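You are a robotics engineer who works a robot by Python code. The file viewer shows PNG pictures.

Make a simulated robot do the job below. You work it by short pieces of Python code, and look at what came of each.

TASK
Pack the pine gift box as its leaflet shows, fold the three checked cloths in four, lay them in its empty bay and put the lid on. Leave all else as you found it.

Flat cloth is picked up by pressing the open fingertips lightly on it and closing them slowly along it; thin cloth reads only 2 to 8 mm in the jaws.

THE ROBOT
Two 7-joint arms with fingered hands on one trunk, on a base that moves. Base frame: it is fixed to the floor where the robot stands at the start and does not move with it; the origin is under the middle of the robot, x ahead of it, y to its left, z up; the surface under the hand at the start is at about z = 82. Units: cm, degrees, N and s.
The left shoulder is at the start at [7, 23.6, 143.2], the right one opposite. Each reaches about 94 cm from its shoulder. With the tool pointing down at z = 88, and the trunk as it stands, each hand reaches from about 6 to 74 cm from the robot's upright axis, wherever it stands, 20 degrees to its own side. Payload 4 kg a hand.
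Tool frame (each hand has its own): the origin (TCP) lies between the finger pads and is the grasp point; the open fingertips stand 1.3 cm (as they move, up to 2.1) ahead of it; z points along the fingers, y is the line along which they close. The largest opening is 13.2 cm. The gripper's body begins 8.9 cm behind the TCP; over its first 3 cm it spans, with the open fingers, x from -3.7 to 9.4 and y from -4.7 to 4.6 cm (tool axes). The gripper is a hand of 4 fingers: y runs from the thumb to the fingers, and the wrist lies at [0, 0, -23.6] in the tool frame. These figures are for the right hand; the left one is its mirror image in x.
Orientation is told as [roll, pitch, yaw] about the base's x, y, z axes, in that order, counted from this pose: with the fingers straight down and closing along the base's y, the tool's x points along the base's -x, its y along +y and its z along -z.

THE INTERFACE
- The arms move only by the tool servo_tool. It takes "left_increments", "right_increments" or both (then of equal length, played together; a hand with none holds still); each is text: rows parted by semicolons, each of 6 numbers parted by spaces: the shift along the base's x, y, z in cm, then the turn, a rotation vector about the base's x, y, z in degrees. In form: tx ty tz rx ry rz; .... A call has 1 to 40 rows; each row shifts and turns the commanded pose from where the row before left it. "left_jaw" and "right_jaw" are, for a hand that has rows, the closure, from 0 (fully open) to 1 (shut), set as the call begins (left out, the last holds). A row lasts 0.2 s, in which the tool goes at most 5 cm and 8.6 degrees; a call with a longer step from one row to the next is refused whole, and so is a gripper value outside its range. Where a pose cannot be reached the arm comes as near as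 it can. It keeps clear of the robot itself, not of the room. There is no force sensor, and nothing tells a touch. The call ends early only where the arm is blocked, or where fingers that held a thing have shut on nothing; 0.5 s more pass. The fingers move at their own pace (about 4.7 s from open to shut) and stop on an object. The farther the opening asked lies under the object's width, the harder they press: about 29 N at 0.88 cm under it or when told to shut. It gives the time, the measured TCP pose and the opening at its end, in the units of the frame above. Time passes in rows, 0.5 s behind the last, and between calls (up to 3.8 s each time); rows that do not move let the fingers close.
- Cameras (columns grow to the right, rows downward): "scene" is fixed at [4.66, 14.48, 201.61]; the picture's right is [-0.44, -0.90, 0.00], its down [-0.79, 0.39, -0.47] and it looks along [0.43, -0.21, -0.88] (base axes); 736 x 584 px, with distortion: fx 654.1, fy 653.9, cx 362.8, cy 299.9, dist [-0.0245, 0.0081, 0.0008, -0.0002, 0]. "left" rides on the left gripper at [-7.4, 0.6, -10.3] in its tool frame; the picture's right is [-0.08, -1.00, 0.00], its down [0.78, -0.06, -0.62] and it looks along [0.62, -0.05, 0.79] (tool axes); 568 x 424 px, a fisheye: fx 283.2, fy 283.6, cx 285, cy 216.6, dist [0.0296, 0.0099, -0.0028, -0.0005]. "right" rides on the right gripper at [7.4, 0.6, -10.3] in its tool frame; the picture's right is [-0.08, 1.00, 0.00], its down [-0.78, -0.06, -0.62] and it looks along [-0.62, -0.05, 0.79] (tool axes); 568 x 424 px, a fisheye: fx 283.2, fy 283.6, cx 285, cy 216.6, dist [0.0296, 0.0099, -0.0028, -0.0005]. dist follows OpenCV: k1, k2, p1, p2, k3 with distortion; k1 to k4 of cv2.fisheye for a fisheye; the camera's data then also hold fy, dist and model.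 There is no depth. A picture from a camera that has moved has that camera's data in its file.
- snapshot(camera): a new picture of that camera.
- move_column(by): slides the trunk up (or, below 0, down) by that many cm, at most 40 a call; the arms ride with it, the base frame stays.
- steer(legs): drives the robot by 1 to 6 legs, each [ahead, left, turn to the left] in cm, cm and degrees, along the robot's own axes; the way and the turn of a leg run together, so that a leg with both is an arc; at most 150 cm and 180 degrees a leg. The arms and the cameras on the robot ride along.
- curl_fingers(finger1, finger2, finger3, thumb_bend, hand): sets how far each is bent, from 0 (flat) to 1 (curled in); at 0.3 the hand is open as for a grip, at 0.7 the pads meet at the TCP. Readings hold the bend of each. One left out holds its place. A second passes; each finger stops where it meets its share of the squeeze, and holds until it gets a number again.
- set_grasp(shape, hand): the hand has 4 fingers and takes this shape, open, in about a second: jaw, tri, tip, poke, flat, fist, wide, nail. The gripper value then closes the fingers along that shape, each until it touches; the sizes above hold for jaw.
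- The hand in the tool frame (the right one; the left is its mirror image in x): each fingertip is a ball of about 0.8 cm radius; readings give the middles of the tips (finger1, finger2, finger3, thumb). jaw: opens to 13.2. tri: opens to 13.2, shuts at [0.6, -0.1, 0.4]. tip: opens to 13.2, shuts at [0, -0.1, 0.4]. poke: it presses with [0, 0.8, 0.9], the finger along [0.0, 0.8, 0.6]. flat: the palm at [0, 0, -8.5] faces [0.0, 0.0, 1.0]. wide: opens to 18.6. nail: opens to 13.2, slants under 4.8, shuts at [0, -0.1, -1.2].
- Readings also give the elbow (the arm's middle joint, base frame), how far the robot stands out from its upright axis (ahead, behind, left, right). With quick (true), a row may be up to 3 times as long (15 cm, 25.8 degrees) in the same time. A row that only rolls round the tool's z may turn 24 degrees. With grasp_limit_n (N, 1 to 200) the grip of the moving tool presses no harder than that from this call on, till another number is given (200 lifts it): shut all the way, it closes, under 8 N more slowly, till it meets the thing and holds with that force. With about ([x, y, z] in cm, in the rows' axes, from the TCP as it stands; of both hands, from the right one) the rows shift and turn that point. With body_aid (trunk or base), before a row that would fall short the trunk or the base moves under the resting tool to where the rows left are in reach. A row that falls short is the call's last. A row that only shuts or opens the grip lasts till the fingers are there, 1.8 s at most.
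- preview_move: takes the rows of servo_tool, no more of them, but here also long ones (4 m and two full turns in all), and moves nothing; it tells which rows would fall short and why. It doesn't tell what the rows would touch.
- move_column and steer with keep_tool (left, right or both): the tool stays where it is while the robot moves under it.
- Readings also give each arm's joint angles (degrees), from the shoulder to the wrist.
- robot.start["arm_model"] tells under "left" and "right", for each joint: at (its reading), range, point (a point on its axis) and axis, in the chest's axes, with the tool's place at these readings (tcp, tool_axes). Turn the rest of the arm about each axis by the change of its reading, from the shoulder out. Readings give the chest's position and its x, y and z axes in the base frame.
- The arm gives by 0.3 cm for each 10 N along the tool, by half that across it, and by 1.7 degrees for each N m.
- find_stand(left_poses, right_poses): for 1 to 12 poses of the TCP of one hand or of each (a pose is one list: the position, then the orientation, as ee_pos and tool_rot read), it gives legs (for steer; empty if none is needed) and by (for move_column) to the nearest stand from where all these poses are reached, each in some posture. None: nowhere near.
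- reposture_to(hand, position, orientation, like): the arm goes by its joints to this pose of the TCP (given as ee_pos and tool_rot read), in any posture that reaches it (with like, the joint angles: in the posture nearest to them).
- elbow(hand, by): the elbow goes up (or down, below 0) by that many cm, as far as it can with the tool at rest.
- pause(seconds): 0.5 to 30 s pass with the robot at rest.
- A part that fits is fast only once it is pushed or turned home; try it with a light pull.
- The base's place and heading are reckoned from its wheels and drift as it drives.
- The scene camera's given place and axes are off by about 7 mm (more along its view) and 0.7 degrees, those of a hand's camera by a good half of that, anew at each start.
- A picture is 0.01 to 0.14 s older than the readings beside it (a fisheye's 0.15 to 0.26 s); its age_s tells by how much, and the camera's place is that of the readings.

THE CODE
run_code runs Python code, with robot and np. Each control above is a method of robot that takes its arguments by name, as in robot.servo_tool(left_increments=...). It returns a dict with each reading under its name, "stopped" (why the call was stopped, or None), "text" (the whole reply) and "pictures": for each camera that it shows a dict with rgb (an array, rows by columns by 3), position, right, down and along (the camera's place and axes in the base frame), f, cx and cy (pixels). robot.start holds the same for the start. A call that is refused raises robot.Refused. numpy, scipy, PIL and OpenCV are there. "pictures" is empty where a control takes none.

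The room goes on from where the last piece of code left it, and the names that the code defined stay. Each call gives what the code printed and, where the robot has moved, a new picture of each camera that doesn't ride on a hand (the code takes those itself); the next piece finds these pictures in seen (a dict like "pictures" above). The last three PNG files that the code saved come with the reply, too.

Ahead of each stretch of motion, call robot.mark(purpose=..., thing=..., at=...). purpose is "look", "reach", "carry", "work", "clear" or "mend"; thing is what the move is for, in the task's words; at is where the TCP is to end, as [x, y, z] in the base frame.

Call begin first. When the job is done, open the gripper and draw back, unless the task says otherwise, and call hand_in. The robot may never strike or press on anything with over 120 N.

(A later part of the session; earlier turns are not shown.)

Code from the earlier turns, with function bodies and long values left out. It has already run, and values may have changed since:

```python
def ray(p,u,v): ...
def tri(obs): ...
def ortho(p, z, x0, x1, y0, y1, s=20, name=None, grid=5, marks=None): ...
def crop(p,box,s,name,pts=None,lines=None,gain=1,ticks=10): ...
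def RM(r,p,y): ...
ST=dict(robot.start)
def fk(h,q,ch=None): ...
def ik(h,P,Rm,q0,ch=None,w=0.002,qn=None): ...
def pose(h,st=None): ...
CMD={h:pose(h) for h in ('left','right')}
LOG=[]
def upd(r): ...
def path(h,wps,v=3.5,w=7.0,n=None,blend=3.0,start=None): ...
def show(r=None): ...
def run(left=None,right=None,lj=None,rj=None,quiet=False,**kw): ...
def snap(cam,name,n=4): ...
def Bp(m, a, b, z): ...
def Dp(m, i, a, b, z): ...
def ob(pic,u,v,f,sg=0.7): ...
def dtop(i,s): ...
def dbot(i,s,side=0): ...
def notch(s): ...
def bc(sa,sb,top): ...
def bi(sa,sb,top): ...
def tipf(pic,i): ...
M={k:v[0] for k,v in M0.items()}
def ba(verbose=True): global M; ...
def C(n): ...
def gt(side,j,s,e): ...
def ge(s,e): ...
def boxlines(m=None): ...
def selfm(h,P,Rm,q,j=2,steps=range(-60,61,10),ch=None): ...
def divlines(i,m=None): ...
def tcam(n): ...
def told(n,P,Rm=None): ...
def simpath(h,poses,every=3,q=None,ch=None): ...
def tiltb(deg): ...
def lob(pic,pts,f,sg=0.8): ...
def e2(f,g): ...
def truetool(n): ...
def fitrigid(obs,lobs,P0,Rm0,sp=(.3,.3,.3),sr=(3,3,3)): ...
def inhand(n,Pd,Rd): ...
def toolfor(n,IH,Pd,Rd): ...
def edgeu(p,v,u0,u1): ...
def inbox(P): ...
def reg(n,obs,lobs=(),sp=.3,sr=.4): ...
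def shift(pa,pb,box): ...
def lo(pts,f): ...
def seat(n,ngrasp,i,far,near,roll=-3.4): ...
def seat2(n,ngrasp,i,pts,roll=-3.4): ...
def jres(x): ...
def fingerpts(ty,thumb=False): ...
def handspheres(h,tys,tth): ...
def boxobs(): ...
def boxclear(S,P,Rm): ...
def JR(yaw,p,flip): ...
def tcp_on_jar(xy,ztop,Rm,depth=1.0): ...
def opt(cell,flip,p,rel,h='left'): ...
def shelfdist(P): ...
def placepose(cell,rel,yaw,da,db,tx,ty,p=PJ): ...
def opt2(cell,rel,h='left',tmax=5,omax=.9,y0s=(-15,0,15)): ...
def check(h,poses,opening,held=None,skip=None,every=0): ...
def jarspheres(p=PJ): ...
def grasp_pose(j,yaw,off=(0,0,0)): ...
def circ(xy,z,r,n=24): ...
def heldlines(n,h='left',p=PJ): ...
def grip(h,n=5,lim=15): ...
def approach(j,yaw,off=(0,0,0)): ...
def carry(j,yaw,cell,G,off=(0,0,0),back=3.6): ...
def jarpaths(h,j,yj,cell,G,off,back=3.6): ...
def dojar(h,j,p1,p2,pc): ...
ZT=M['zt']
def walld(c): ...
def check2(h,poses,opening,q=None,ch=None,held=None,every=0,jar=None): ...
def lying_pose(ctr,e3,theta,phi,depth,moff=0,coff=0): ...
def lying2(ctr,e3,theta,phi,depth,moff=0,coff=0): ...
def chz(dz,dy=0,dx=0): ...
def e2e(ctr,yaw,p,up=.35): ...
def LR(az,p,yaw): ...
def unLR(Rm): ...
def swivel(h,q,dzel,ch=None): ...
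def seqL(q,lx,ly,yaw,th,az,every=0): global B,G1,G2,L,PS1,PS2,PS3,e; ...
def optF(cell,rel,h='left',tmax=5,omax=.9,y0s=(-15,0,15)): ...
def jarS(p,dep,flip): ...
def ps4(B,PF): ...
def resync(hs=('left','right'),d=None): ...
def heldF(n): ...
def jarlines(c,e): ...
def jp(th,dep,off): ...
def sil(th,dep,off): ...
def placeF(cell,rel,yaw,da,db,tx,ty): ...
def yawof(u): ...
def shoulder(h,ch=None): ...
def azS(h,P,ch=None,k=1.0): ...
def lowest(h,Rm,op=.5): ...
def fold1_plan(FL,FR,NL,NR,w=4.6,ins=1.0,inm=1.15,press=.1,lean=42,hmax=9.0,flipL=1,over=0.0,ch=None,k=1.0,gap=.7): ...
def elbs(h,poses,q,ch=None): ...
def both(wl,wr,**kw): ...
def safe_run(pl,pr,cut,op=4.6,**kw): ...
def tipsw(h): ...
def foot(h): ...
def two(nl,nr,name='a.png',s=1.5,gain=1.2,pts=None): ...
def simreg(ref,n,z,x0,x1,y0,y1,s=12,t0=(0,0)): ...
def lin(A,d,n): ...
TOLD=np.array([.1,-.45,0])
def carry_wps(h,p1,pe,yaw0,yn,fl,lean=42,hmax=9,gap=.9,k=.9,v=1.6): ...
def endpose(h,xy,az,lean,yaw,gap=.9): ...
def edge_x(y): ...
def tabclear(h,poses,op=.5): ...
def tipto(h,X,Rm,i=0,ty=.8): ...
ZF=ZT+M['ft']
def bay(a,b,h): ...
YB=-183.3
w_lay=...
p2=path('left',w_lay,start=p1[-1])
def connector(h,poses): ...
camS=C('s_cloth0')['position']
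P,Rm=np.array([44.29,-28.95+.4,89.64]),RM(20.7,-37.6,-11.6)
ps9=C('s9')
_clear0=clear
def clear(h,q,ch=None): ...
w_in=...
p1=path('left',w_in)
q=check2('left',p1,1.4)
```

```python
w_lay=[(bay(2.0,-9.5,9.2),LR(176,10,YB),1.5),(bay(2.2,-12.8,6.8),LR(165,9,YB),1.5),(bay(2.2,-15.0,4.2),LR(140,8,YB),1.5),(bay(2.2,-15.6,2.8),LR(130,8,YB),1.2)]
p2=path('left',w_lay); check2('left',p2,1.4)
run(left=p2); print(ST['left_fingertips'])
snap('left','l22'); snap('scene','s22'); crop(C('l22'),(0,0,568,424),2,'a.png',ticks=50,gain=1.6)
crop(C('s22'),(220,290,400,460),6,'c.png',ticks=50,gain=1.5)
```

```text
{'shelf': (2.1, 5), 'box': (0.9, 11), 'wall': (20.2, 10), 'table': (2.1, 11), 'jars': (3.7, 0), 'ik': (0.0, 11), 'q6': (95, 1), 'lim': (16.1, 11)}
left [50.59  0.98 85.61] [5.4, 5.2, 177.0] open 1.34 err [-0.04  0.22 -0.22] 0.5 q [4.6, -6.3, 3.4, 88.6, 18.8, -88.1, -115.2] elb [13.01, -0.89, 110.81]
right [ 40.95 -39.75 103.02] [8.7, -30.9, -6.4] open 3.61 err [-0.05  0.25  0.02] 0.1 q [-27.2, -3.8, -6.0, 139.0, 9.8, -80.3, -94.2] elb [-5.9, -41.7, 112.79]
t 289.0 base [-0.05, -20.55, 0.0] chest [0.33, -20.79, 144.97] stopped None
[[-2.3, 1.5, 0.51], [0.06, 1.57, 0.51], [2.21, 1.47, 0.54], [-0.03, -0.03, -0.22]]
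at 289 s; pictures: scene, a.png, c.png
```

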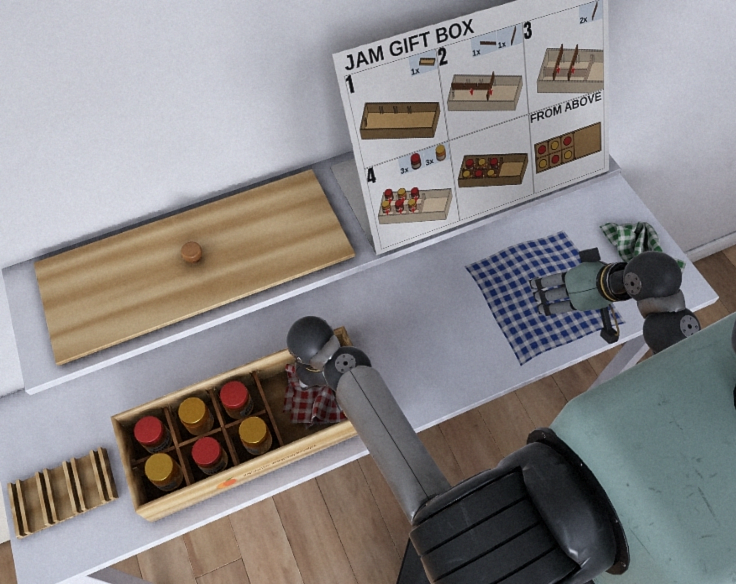

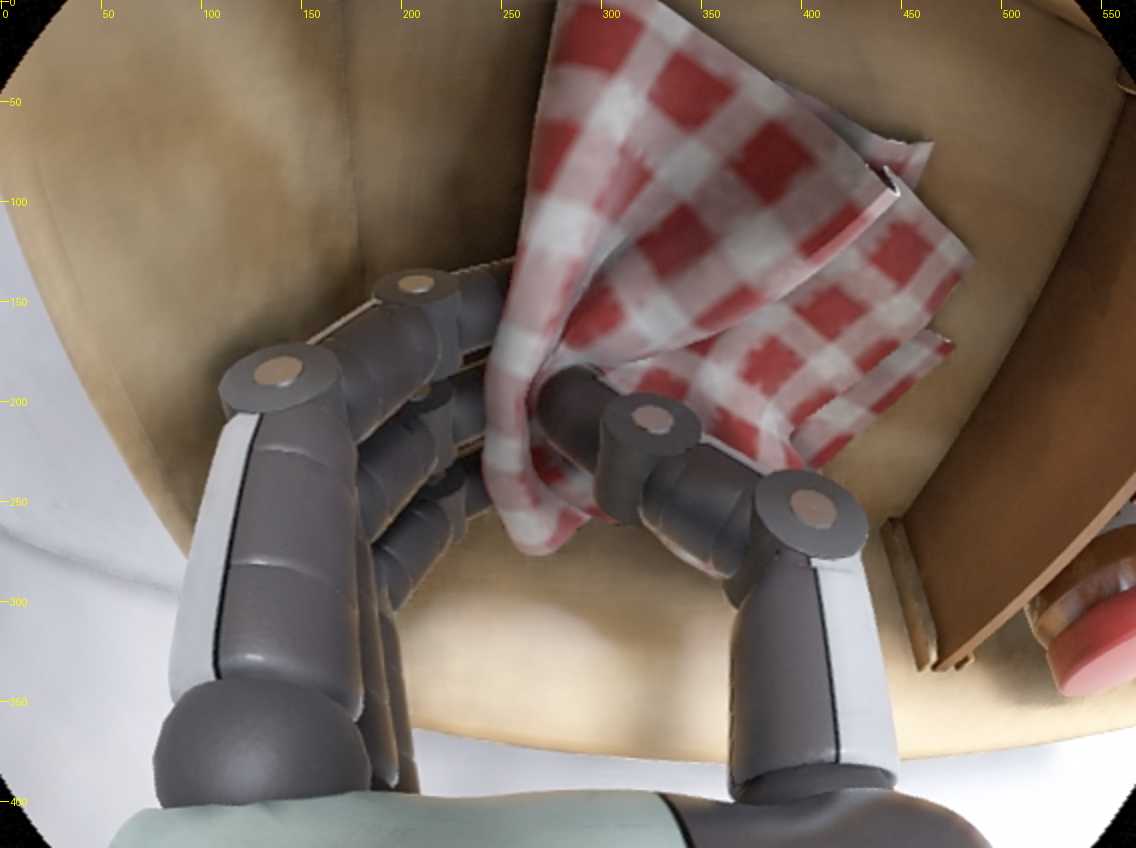

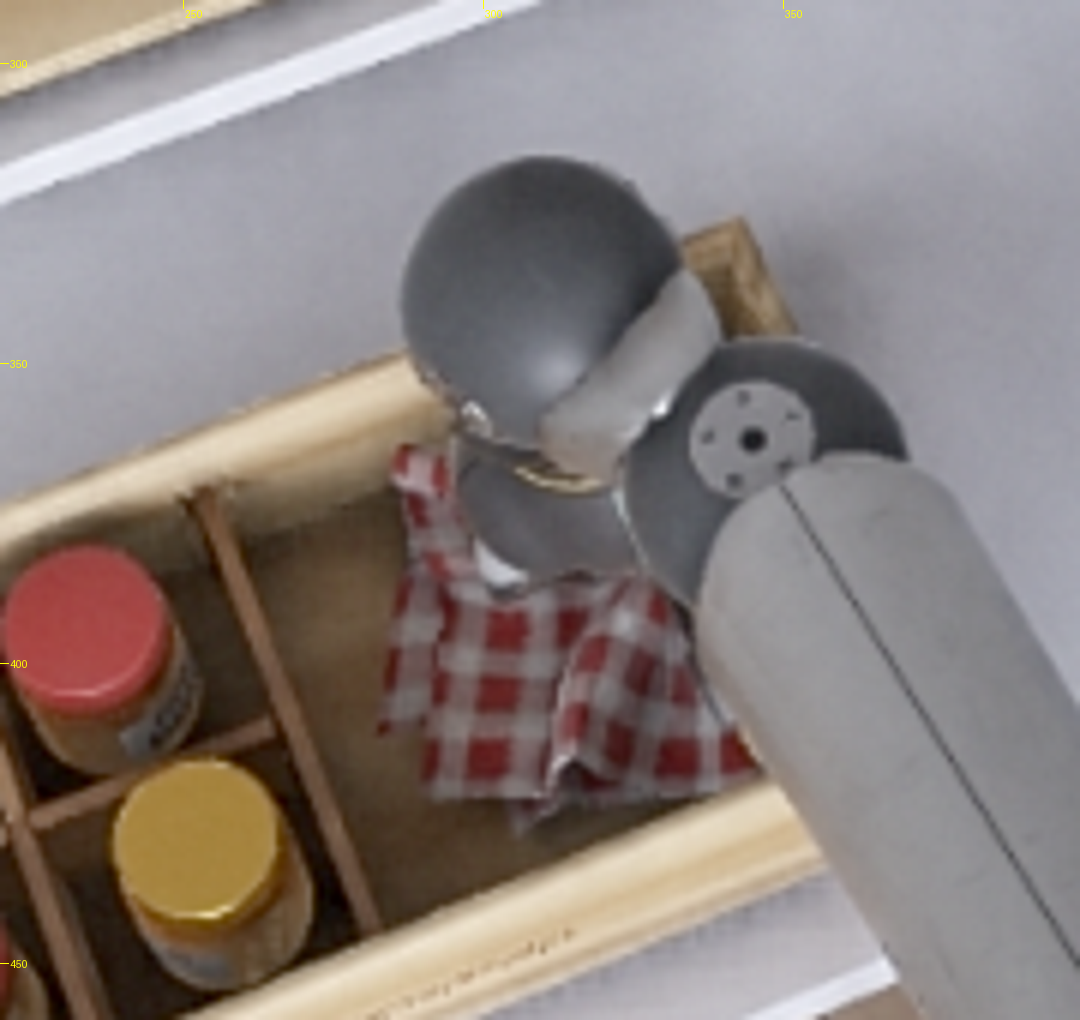

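```python
robot.mark(purpose='clear',thing='red cloth',at=[46,-2,98])
A=CMD['left']
ps=[(A[0]+d,A[1]) for d in ([0,.15,0],[0,.3,0],[0,.45,.1],[0,.6,.3])]
ps+=path('left',[(A[0]+[-.3,.8,4],LR(150,12,YB),1.5),([47,0,96],LR(170,20,YB),3),([45,-4,99],LR(172,24,YB),3)],start=ps[-1],blend=2)
check2('left',ps,3.6)
run(left=ps,lj=.73)
snap('left','l23'); snap('scene','s23'); crop(C('l23'),(0,0,568,424),2,'a.png',ticks=50,gain=1.5)
ortho(C('l23'),ZF+1,37,59,-9,16,s=40,name='b.png',grid=2)
```

```text
{'shelf': (3.0, 5), 'box': (0.9, 0), 'wall': (20.3, 0), 'table': (2.0, 0), 'jars': (7.1, 3), 'ik': (0.0, 12), 'q6': (89, 8), 'lim': (16.1, 6)}
left [44.97 -3.77 98.74] [2.0, 23.7, 177.4] open 3.56 err [-0.03  0.23 -0.26] 0.4 q [-11.4, 10.4, -21.3, 125.1, 29.4, -87.4, -98.6] elb [3.2, 7.9, 110.69]
right [ 40.96 -39.74 103.02] [8.7, -30.8, -6.4] open 3.61 err [-0.04  0.26  0.02] 0.2 q [-27.1, -4.0, -5.7, 138.9, 9.1, -80.3, -93.8] elb [-5.9, -41.6, 112.79]
t 292.2 base [-0.05, -20.55, 0.0] chest [0.26, -20.79, 144.98] stopped None
at 292 s; pictures: scene, a.png, b.png
```

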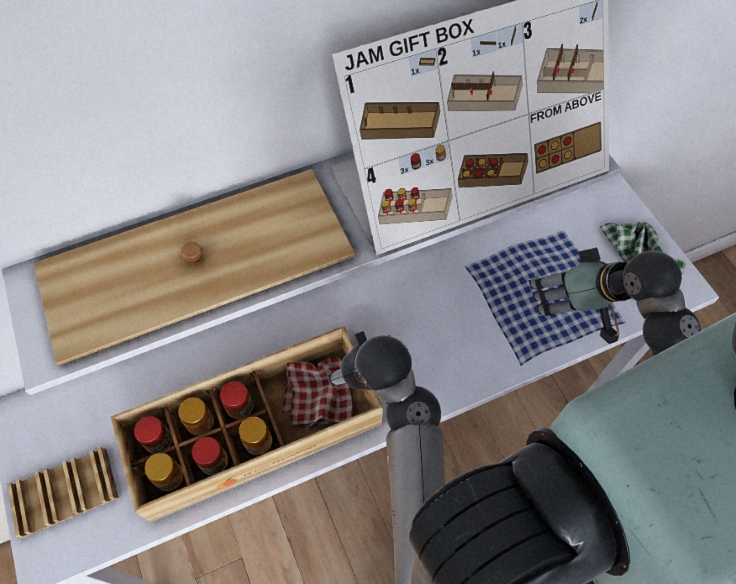

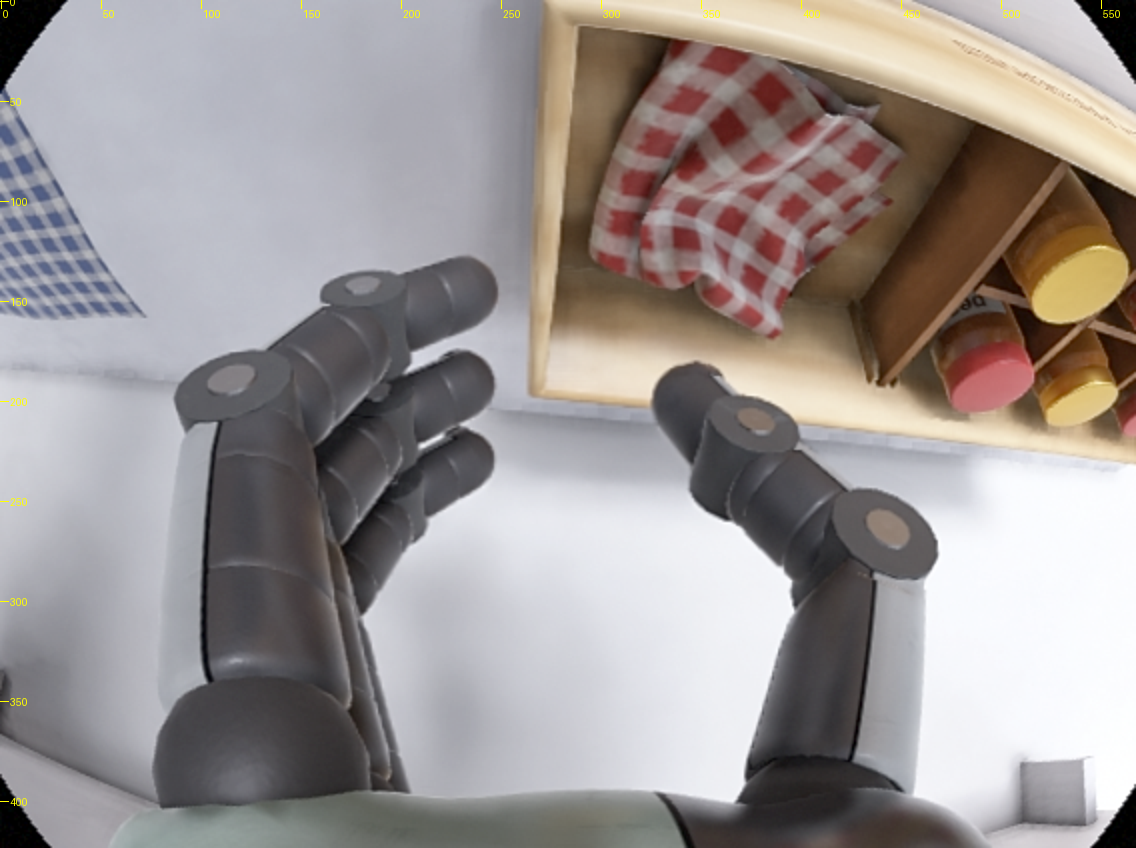

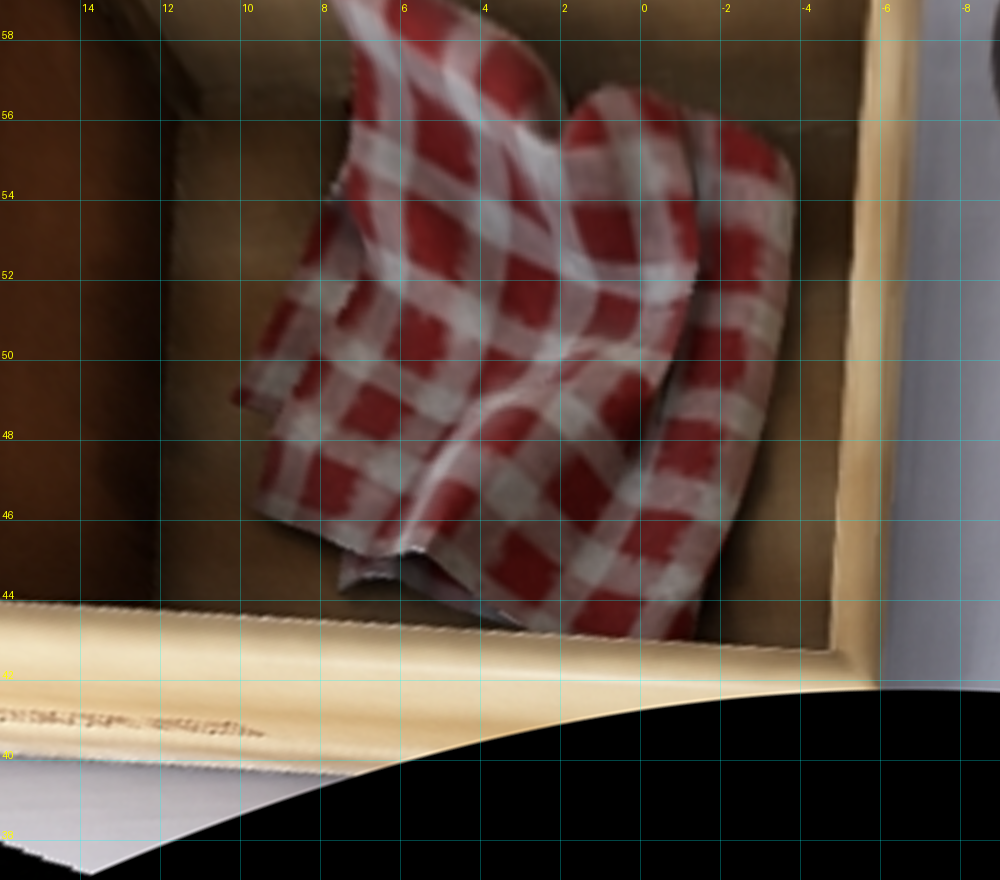

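```python
snap('scene','s23',8)
crop(C('s23'),(265,335,375,440),10,'c.png',ticks=10,gain=1.7)
crop(C('l23'),(270,0,470,190),5.5,'a.png',ticks=20,gain=1.5)
```

```text
at 292 s; pictures: c.png, a.png
```

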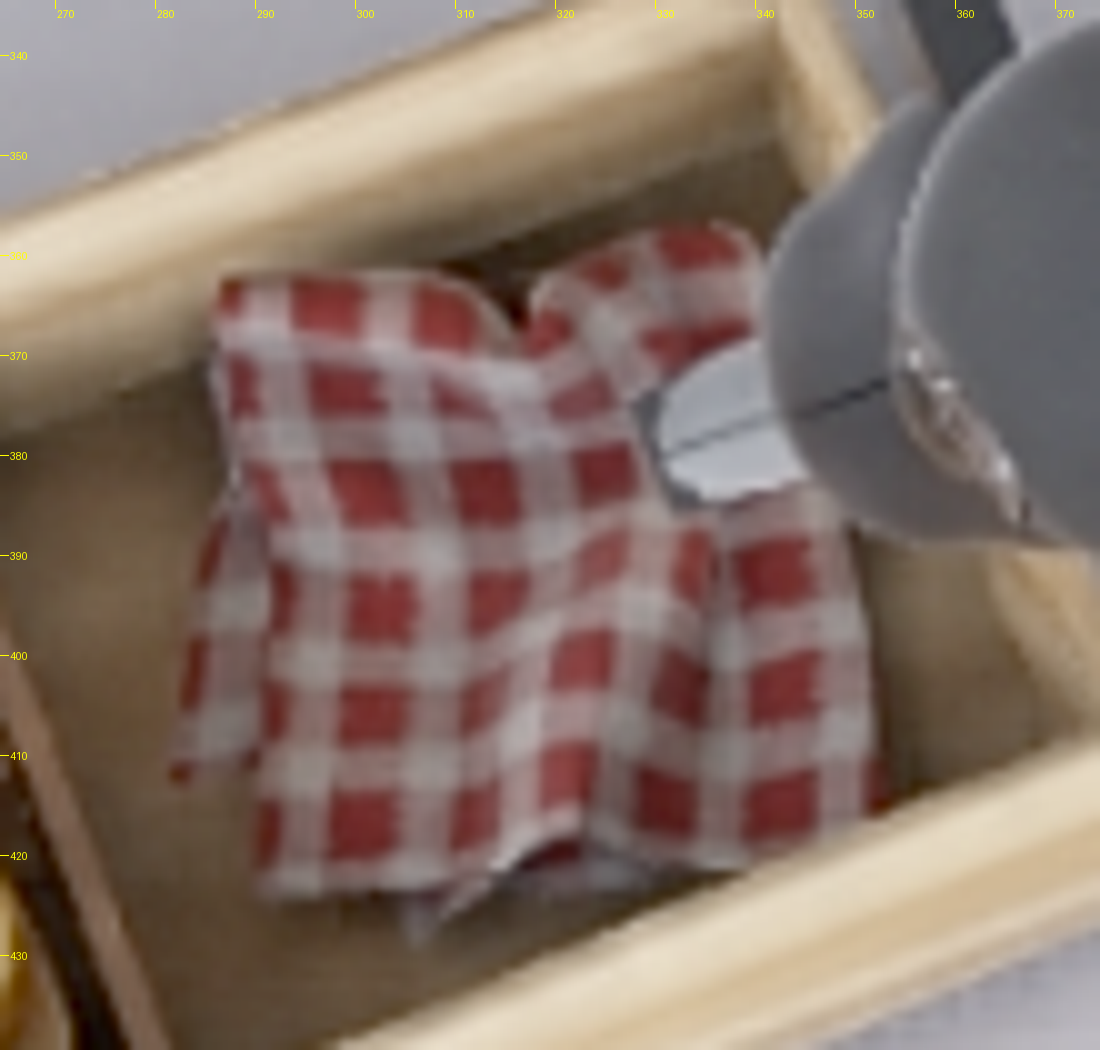

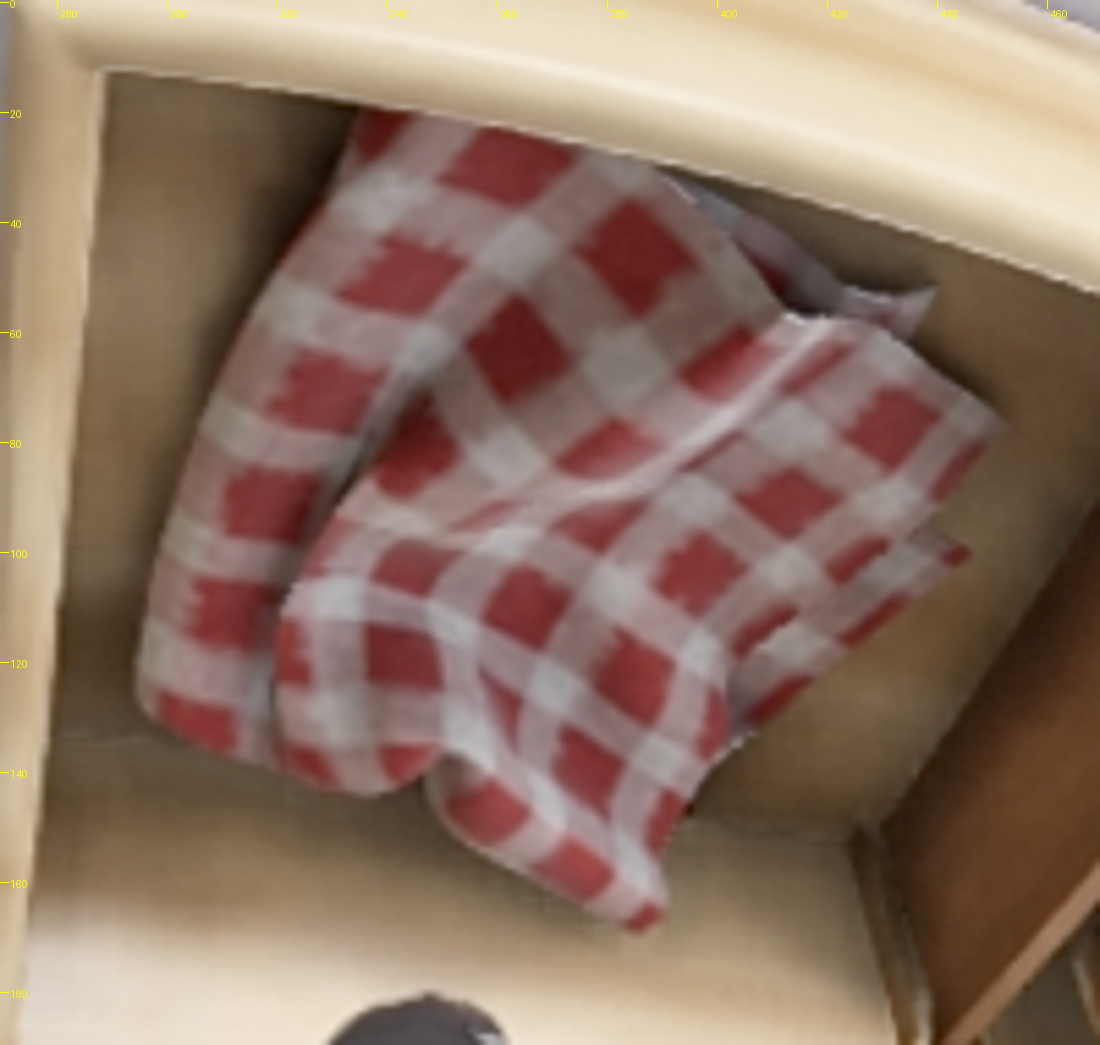

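```python
def Ct(n,off=None):
    p=dict(C(n)); 
    if p['cam']=='scene': p['position']=p['position']+(TOLD if off is None else off)
    return p
for nm,a,b in (('corner far-left',(286.5,363),(385,168)),('kink',(316.5,370),(348,137)),('near-left top',(290,424),(452,77)),('inner layer corner',(282,412),(446,100)),('bottom near corner',(306,429),(440,52)),('ridge end',(322,416),(411,57)),('far right',(339,358),(295,128))):
    X,res=tri([(Ct('s23'),*a),(C('l23'),*b)]); print(nm,X,'h',round(X[2]-ZF,1),res)
```

```text
corner far-left [56.69  5.85 86.85] h 3.8 [0.01, 0.01]
kink [52.96  1.23 86.55] h 3.5 [0.12, 0.12]
near-left top [46.58  9.99 83.48] h 0.4 [0.07, 0.07]
inner layer corner [49.25 10.44 83.65] h 0.6 [0.04, 0.04]
bottom near corner [44.29  7.73 83.71] h 0.7 [0.1, 0.1]
ridge end [44.16  4.27 86.33] h 3.3 [0.06, 0.06]
far right [53.72 -3.78 85.23] h 2.2 [0.0, 0.0]
at 292 s; pictures: none, as the robot has not moved
```

```python
Vs=LR(180,0,-187)
T0=np.array([51.0,1.6,ZF+1.25+.25])
w=[([48.5,1.0,94],LR(172,14,-186)),(T0+[-.5,0,4.5],LR(172,6,-187),2.5),(T0+[0,0,1.0],Vs,1.5),(T0,Vs,.7)]
p1=path('left',w,blend=2); q=check2('left',p1,6.6,every=2)
p2=lin((T0,Vs),[.2,1.9,0],7); check2('left',p2[-1:],10.4,q=q); check2('left',p2[3:4],8.8,q=q)
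```

```text
0 [45.33 -3.52 98.52] [ -11.    8.  -19.  124.   29.  -88. -102.] block {'shelf': 7.0, 'box': 5.7, 'wall': 25.5, 'table': 14.3, 'lim': 20.5, 'jars': 15.1}
2 [47.72 -0.19 95.05] [  -5.    2.   -9.  113.   25.  -91. -111.] block {'shelf': 5.6, 'box': 2.3, 'wall': 23.4, 'table': 10.9, 'lim': 23.6, 'jars': 10.9}
4 [49.77  1.38 90.83] [   1.    0.   -6.  100.   23.  -92. -114.] j6 {'shelf': 2.7, 'box': 1.2, 'wall': 21.5, 'table': 7.0, 'lim': 22.5, 'jars': 8.5}
6 [50.73  1.6  87.43] [   6.   -0.   -6.   89.   22.  -92. -113.] j6 {'shelf': 1.5, 'box': 1.0, 'wall': 20.0, 'table': 3.8, 'lim': 22.8, 'jars': 7.1}
8 [50.99  1.6  85.17] [   9.   -1.   -5.   82.   22.  -91. -113.] j6 {'shelf': 2.9, 'box': 0.7, 'wall': 19.2, 'table': 1.6, 'lim': 22.5, 'jars': 6.9}
10 [51.    1.6  84.53] [   9.   -1.   -5.   81.   21.  -90. -113.] j6 {'shelf': 3.5, 'box': 0.7, 'wall': 19.2, 'table': 0.9, 'lim': 22.1, 'jars': 6.9}
{'shelf': (1.5, 5), 'box': (0.7, 7), 'wall': (19.2, 8), 'table': (0.9, 10), 'jars': (6.9, 7), 'ik': (0.0, 10), 'q6': (92, 7), 'lim': (20.5, 0)}
{'shelf': (3.5, 0), 'box': (1.7, 0), 'wall': (19.1, 0), 'table': (0.9, 0), 'jars': (4.3, 0), 'ik': (0.0, 0), 'q6': (90, 0), 'lim': (22.5, 0)}
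{'shelf': (3.5, 0), 'box': (1.4, 0), 'wall': (19.1, 0), 'table': (0.9, 0), 'jars': (5.7, 0), 'ik': (0.0, 0), 'q6': (90, 0), 'lim': (22.4, 0)}
at 292 s; pictures: none, as the robot has not moved
```

```python
T0=np.array([51.0,1.6,84.7])
w=[([48.5,1.0,94],LR(172,14,-186)),(T0+[-.7,0,4.3],LR(172,8,-187),2.5),(T0+[0,0,1.0],Vs,1.5),(T0,Vs,.7)]
p1=path('left',w,blend=2); check2('left',p1,6.6)
robot.mark(purpose='work',thing='smooth the red cloth in the bay',at=[51.2,3.3,84.7])
run(left=p1,lj=.5); print(tipsw('left')); snap('left','l24')
p2=lin((T0,Vs),[.1,1.7,0],6)
run(left=p2+[p2[-1]],lj=.24); print(tipsw('left')); snap('left','l25'); two('l24','l25',gain=1.6)
```

```text
{'shelf': (1.8, 6), 'box': (0.7, 7), 'wall': (19.2, 8), 'table': (1.1, 10), 'jars': (6.9, 7), 'ik': (0.0, 10), 'q6': (92, 7), 'lim': (20.4, 0)}
left [50.97  1.89 84.61] [-0.1, 0.1, 173.3] open 6.49 err [-0.03  0.29 -0.09] 0.3 q [8.4, -0.5, -4.9, 82.2, 19.5, -90.5, -111.4] elb [15.29, 2.21, 111.09]
right [ 40.9  -39.72 103.05] [8.7, -30.9, -6.4] open 3.61 err [-0.1   0.28  0.05] 0.1 q [-27.3, -4.0, -5.7, 139.0, 9.1, -80.2, -93.9] elb [-6.0, -41.59, 112.8]
t 294.6 base [-0.05, -20.54, 0.0] chest [0.3, -20.77, 145.0] stopped None
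[[48.21 -1.94 84.14]
 [50.43 -2.07 84.09]
 [52.82 -2.29 84.13]
 [51.43  6.11 84.22]]
left [51.14  3.53 84.65] [-0.3, -0.3, 173.2] open 9.68 err [ 0.04  0.23 -0.05] 0.5 q [8.8, 0.1, -3.0, 81.7, 18.4, -90.7, -112.3] elb [15.5, 2.71, 111.19]
right [ 40.9  -39.77 103.03] [8.7, -30.9, -6.4] open 3.61 err [-0.1   0.23  0.03] 0.1 q [-27.2, -4.0, -5.7, 139.0, 9.1, -80.2, -93.9] elb [-6.0, -41.59, 112.8]
t 296.5 base [-0.05, -20.55, 0.0] chest [0.28, -20.82, 144.99] stopped None
[[48.23 -1.29 84.01]
 [50.55 -1.67 84.03]
 [52.7  -2.54 84.  ]
 [51.79  8.4  84.19]]
at 297 s; pictures: scene, a.png
```

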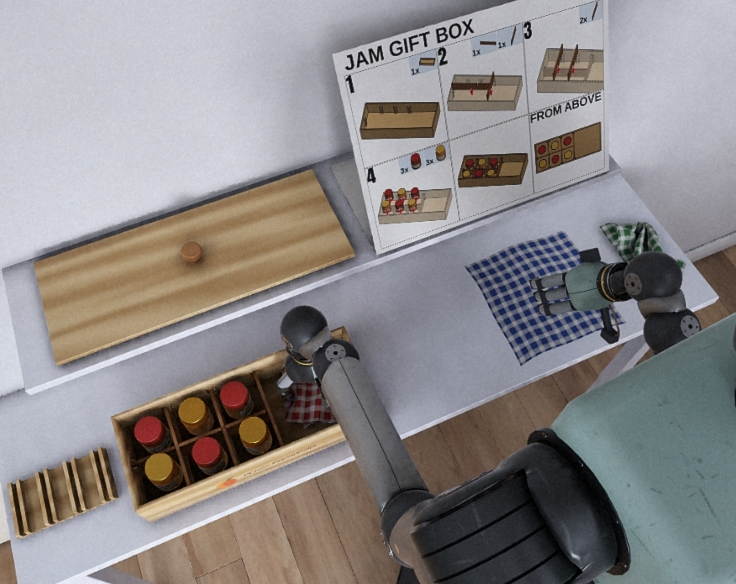

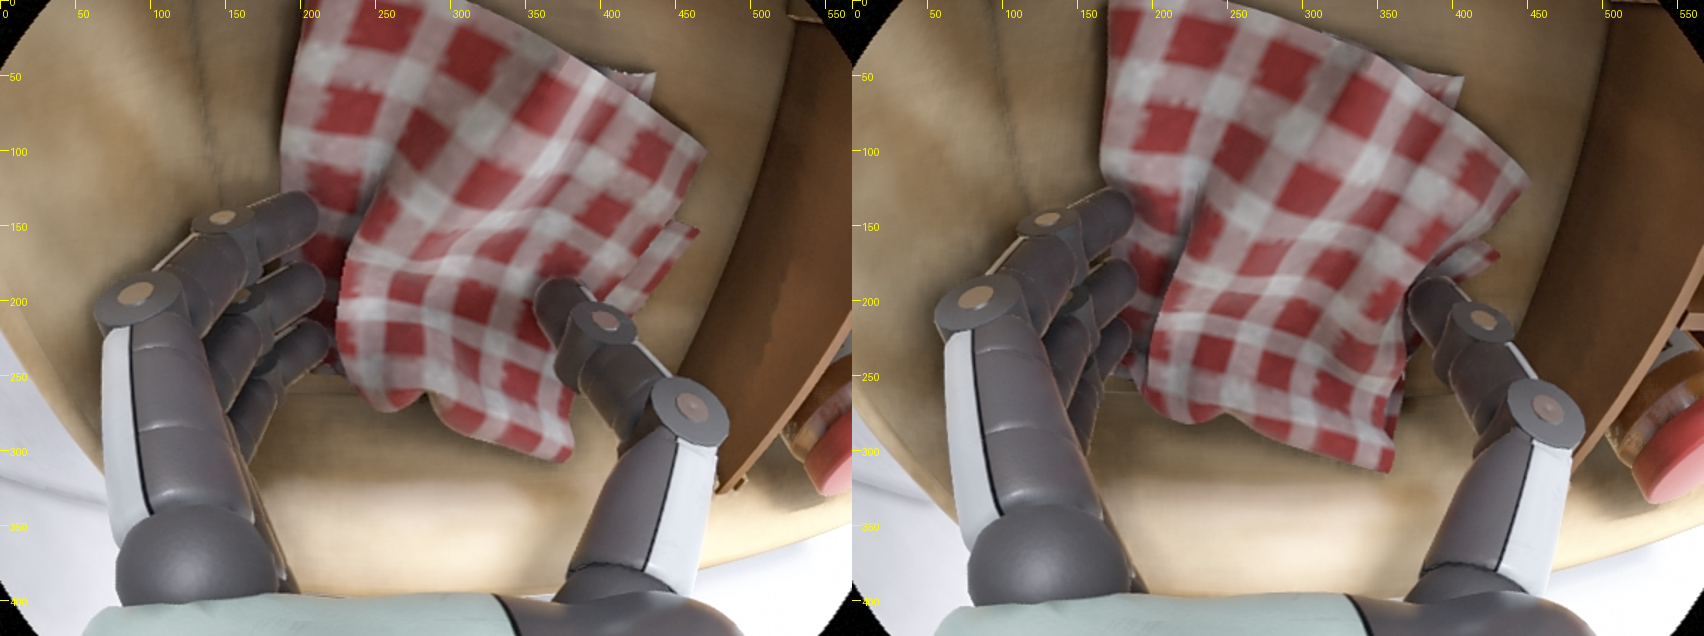

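```python
snap('scene','s26',8)
ortho(C('s_cloth0'),ZT+.15,32,66,-64,-32,s=30,name='b.png',grid=2)
ortho(C('s2'),ZT+.15,32,66,-64,-32,s=30,name='c.png',grid=2)
qL=np.array(ST['left_joint angles'],float)
for dy in (-21,-27):
    ch=chz(0,dy); q=qL.copy()
    for t in np.linspace(0,1,8): q,e_=ik('left',*CMD['left'],q,chz(0,dy*t))
    print(dy,np.round(q),round(e_,1))
    for P,Rm in ((bay(0,-6,12),LR(185,12,YB)),(bay(-1.7,-6.5,20),LR(190,16,YB))):
        q2,e_=ik('left',P,Rm,q,ch); print('   ',np.round(q2),round(e_,1),clear('left',q2,ch))
```

```text
-21 [  16.    7.   24.   70.    7.  -88. -130.] 0.0
    [  15.    4.   41.   91.    5.  -95. -139.] 0.0 (np.float64(4.9), 'fl')
    [  13.    3.   41.  105.    7. -104. -141.] 0.0 (np.float64(2.9), 'block')
-27 [  20.   12.   30.   62.    4.  -85. -133.] 0.0
    [  19.    9.   47.   82.    1.  -93. -142.] 0.0 (np.float64(4.9), 'fl')
    [  19.    7.   48.   97.    3. -103. -145.] 0.0 (np.float64(2.9), 'block')
at 297 s; pictures: b.png, c.png
```

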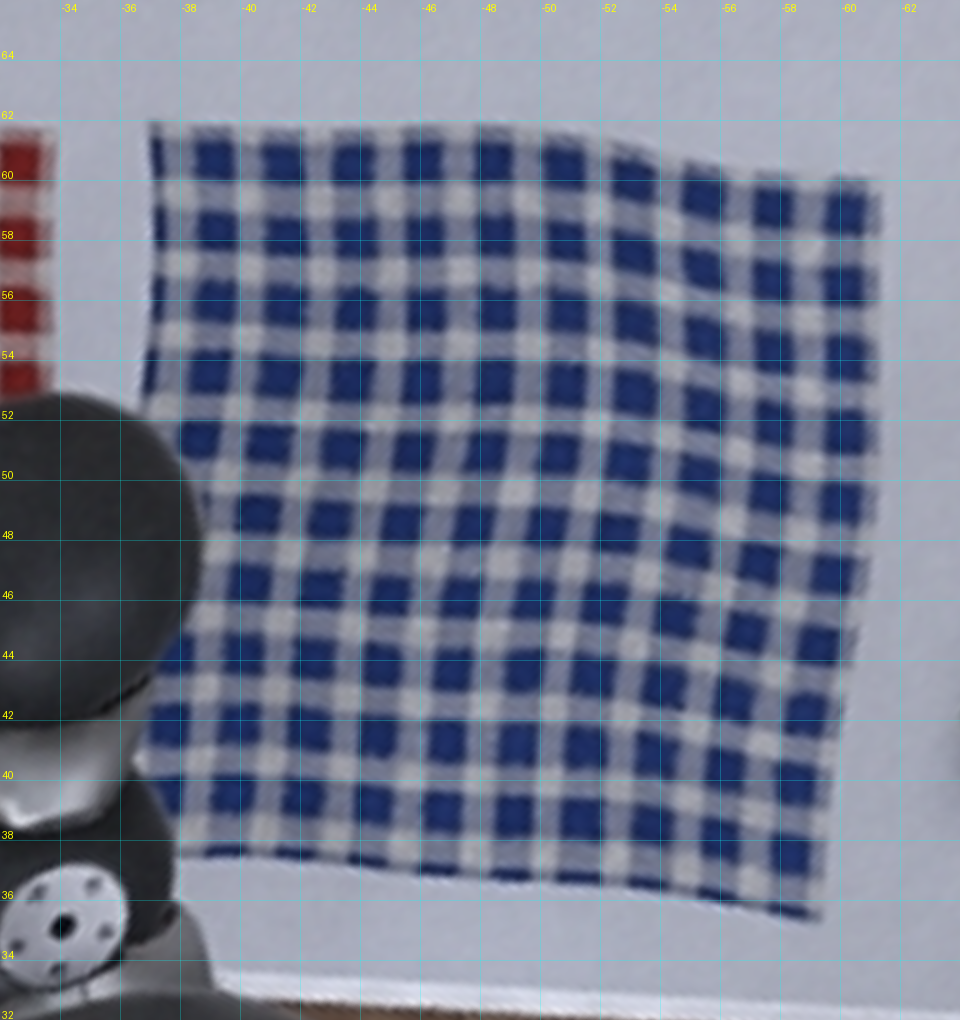

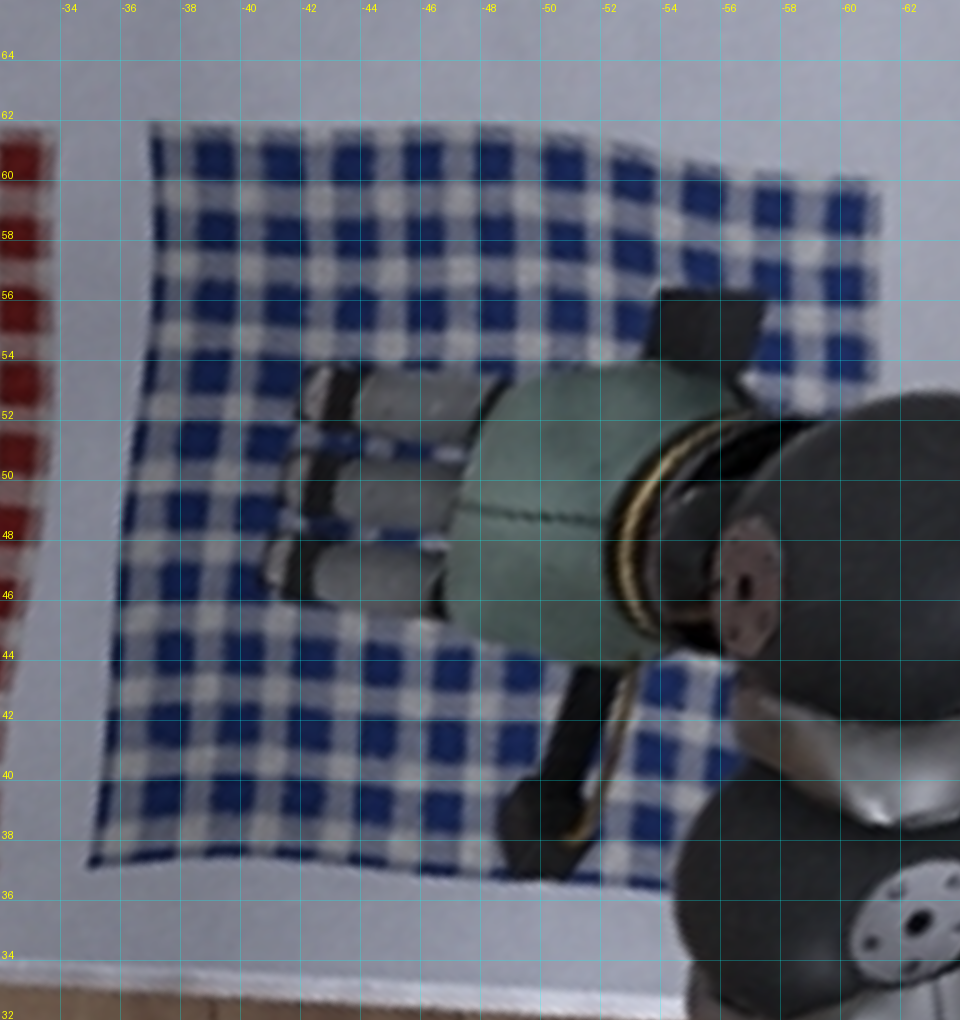

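```python
def foldC_plan(PLm,PRm,yawL,yawR,ch=None,zc=83.5,k=.5,xe=9.5,lift=11.5):
    out={}
    for h,p,yw_ in (('left',np.array(PLm,float),-90+yawL),('right',np.array(PRm,float),90+yawR)):
        u=np.array(PLm,float)-PRm; u/=np.linalg.norm(u); m=np.array([-u[1],u[0]]); ye=yawof(u)-90+(-90 if h=='left' else 90)
        O=lambda P,l,y=ye:LR(azS(h,P,ch,k),l,y); V=O(p,0,yw_)
        W=lambda d,z,l,v:(np.r_[p+m*d,z],O(p+m*d,l),v)
        out[h]=dict(pre=[(np.r_[p+m*2.5,91],O(p,18,yw_),3.5),(np.r_[p,85.6],V,2.5)],P0=(np.r_[p,zc],V),
            lift=[W(0,zc+2.5,4,1.2),W(0,zc+6,17,1.8),W(-.3,zc+lift,24,1.8)],
            lay=[W(1.5,zc+lift-2.6,30,1.5),W(xe*.55,zc+6.0,36,1.5),W(xe*.9,zc+3.2,40,1.5),W(xe,zc+1.9,42,1.2)])
    return out
chB=chz(0,-27)
exitL=path('left',[(CMD['left'][0]+[-.3,0,3.5],LR(172,7,-186),1.5),([47.5,1.5,95],LR(172,18,-180)),([45,-9,99],LR(172,24,-150))])
qx=check2('left',exitL,8); print(np.round(qx))
FB=foldC_plan((49.7,-40.1),(48.0,-57.9),-2,-9,ch=chB)
for h,st,q in (('left',(exitL[-1][0]+[0,-27,0],exitL[-1][1]),qx),('right',(CMD['right'][0]+[0,-27,0],CMD['right'][1]),np.array(ST['right_joint angles'],float))):
    f=FB[h]; print(h)
    ps=path(h,f['pre']+[f['P0']],start=st); q=check2(h,ps,7,q=q,ch=chB); print(len(ps),np.round(q),fk(h,q,chB)[2][3])
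    ps=path(h,f['lift'],start=f['P0']); q=check2(h,ps,.5,q=q,ch=chB); print(np.round(q),fk(h,q,chB)[2][3])
    ps=path(h,f['lay'],start=ps[-1]); q=check2(h,ps,.5,q=q,ch=chB); print(np.round(q),fk(h,q,chB)[2][3])
```

```text
{'shelf': (2.2, 2), 'box': (1.6, 5), 'wall': (19.3, 0), 'table': (1.3, 0), 'jars': (5.1, 0), 'ik': (0.0, 11), 'q6': (90, 4), 'lim': (21.5, 4)}
[ -2.  18. -39. 122.  42. -89. -59.]
left
{'shelf': (2.0, 11), 'box': (26.3, 0), 'wall': (15.6, 14), 'table': (-0.1, 14), 'jars': (46.4, 0), 'ik': (0.0, 14), 'q6': (89, 1), 'lim': (12.6, 14)}
15 [ 13. -10. -22.  70.  51. -85. -29.] [ 17.52 -31.88 112.67]
{'shelf': (2.3, 3), 'box': (30.2, 0), 'wall': (16.3, 0), 'table': (0.1, 0), 'jars': (50.9, 2), 'ik': (0.0, 10), 'q6': (86, 2), 'lim': (12.8, 0)}
[  1.  -1. -33. 105.  58. -79. -32.] [ 10.33 -26.7  110.42]
{'shelf': (5.0, 0), 'box': (28.9, 12), 'wall': (18.2, 0), 'table': (1.1, 12), 'jars': (49.8, 11), 'ik': (0.0, 12), 'q6': (78, 0), 'lim': (12.8, 5)}
[-32.  -7. -14. 107.   9. -34. -10.] [ -8.73 -29.57 114.29]
right
{'shelf': (3.3, 15), 'box': (47.8, 16), 'wall': (15.9, 17), 'table': (-0.1, 18), 'jars': (68.3, 17), 'ik': (0.0, 18), 'q6': (90, 16), 'lim': (6.0, 0)}
19 [   8.   -2.  -15.   81.  -21.  -89. -135.] [ 14.69 -69.79 111.04]
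{'shelf': (3.5, 3), 'box': (47.8, 0), 'wall': (16.3, 0), 'table': (0.1, 0), 'jars': (68.4, 0), 'ik': (0.0, 10), 'q6': (89, 2), 'lim': (21.5, 0)}
[  -2.   12.  -24.  112.  -19.  -82. -129.] [  8.52 -77.3  110.61]
{'shelf': (6.4, 0), 'box': (48.0, 11), 'wall': (18.2, 0), 'table': (0.5, 12), 'jars': (68.7, 5), 'ik': (0.0, 12), 'q6': (81, 0), 'lim': (30.7, 3)}
[  -2.   34.  -70.  107.   40.  -45. -135.] [  7.19 -88.75 114.61]
at 297 s; pictures: none, as the robot has not moved
```

```python
robot.mark(purpose='clear',thing='red cloth',at=[45,-9,99])
run(left=exitL,quiet=True); snap('left','l27')
def steer_by(leg):
    pre={h:(pose(h),CMD[h]) for h in CMD}
    r=upd(robot.steer(legs=[leg])); LOG.append(r['text'])
    for h in CMD:
        (P0,R0_),(Pc,Rc)=pre[h]; P1,R1=pose(h); CMD[h]=(P1+(Pc-P0),R1@R0_.T@Rc)
    show()
robot.mark(purpose='reach',thing='blue checked cloth',at=[49.7,-40.1,83.5])
steer_by([0,-27,0])
snap('scene','s27',8); snap('left','l28'); snap('right','r28')
crop(C('s27'),(265,335,375,440),9,'c.png',ticks=10,gain=1.7); two('l28','r28')
```

```text
left [ 45.06 -34.84  98.76] [15.3, 18.4, -147.2] open 9.81 err [-0.02  0.21 -0.23] 0.3 q [-0.7, 18.8, -41.2, 122.2, 47.1, -89.3, -61.8] elb [9.0, -14.09, 111.49]
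right [ 41.11 -65.87 103.03] [8.8, -30.9, -6.2] open 3.61 err [-0.06  0.26  0.03] 0.1 q [-27.2, -4.0, -5.8, 138.9, 9.5, -80.2, -94.2] elb [-5.71, -67.79, 112.8]
t 301.9 base [0.23, -46.87, 0.5] chest [0.38, -47.02, 145.0] stopped None
at 302 s; pictures: scene, c.png, a.png
```

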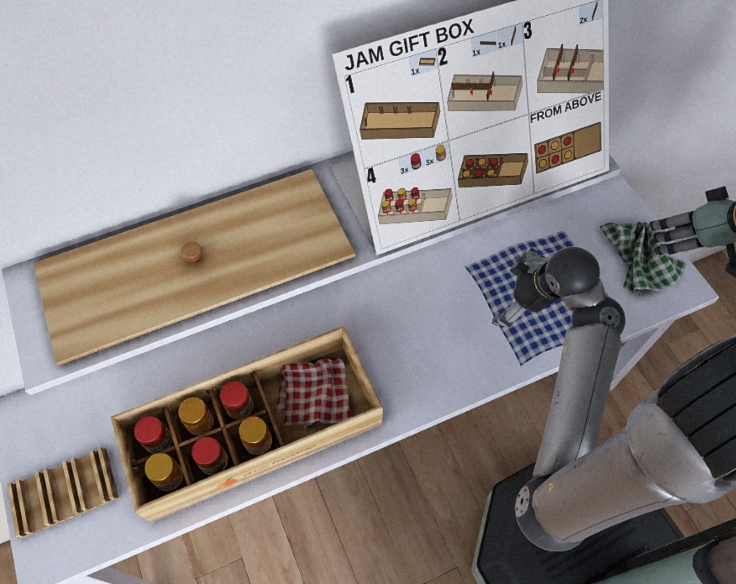

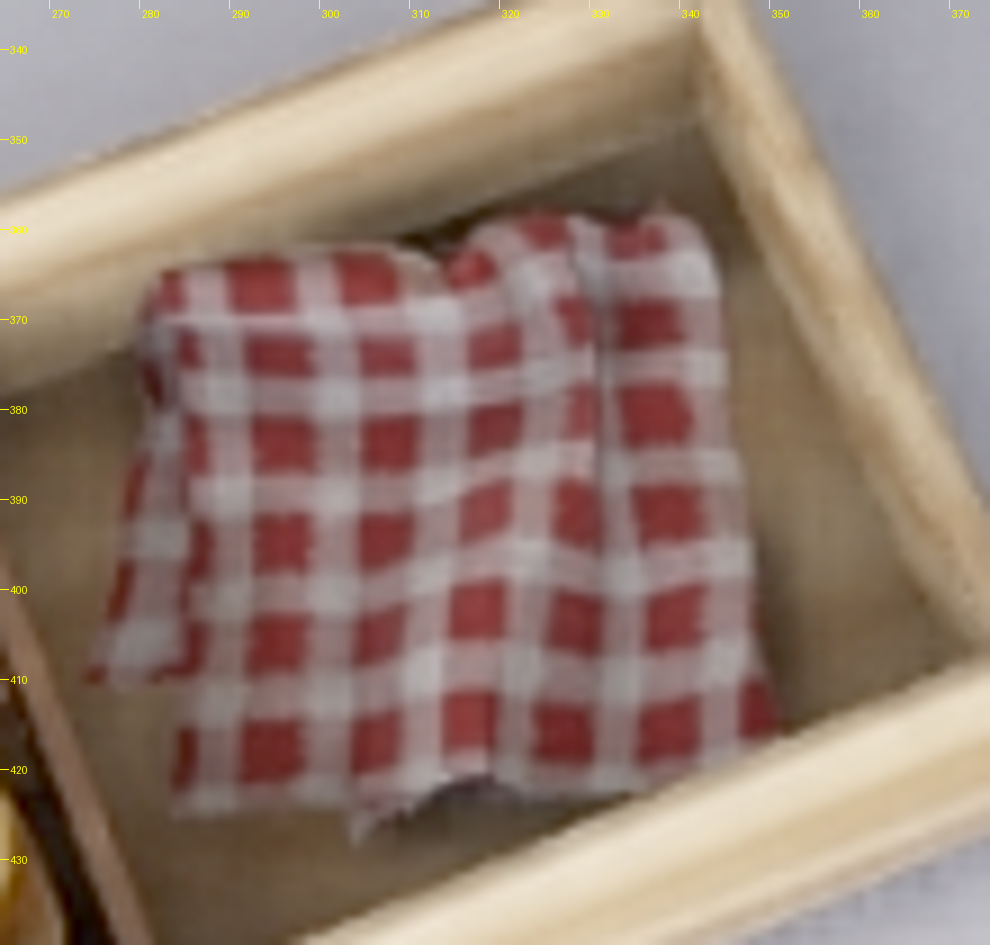

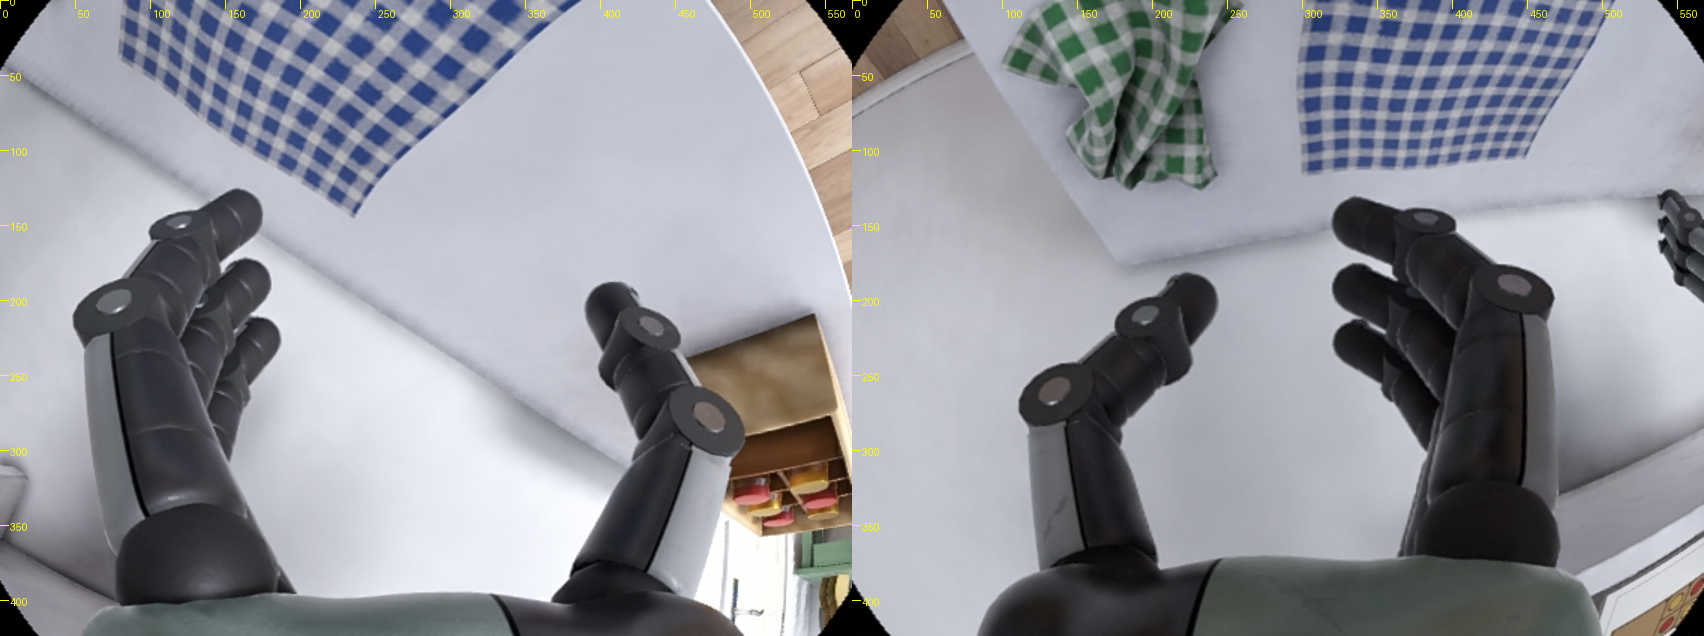

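```python
xl=simreg('s_cloth0','l28',ZT+.15,52,60,-50,-39,t0=(0,.5)); xr=simreg('s_cloth0','r28',ZT+.15,49,59,-60,-44,t0=(0,.5))
ortho(C('r28'),ZT+.8,36,64,-84,-56,s=34,name='b.png',grid=2)
ortho(C('s27'),ZT+.8,34,62,-84,-56,s=34,name='c.png',grid=2)
```

```text
l28 true-told xy [-0.3   0.11] height -0.33 turn 0.4 corr 1.0
r28 true-told xy [0.23 0.33] height -0.08 turn 0.3 corr 1.0
at 302 s; pictures: b.png, c.png
```

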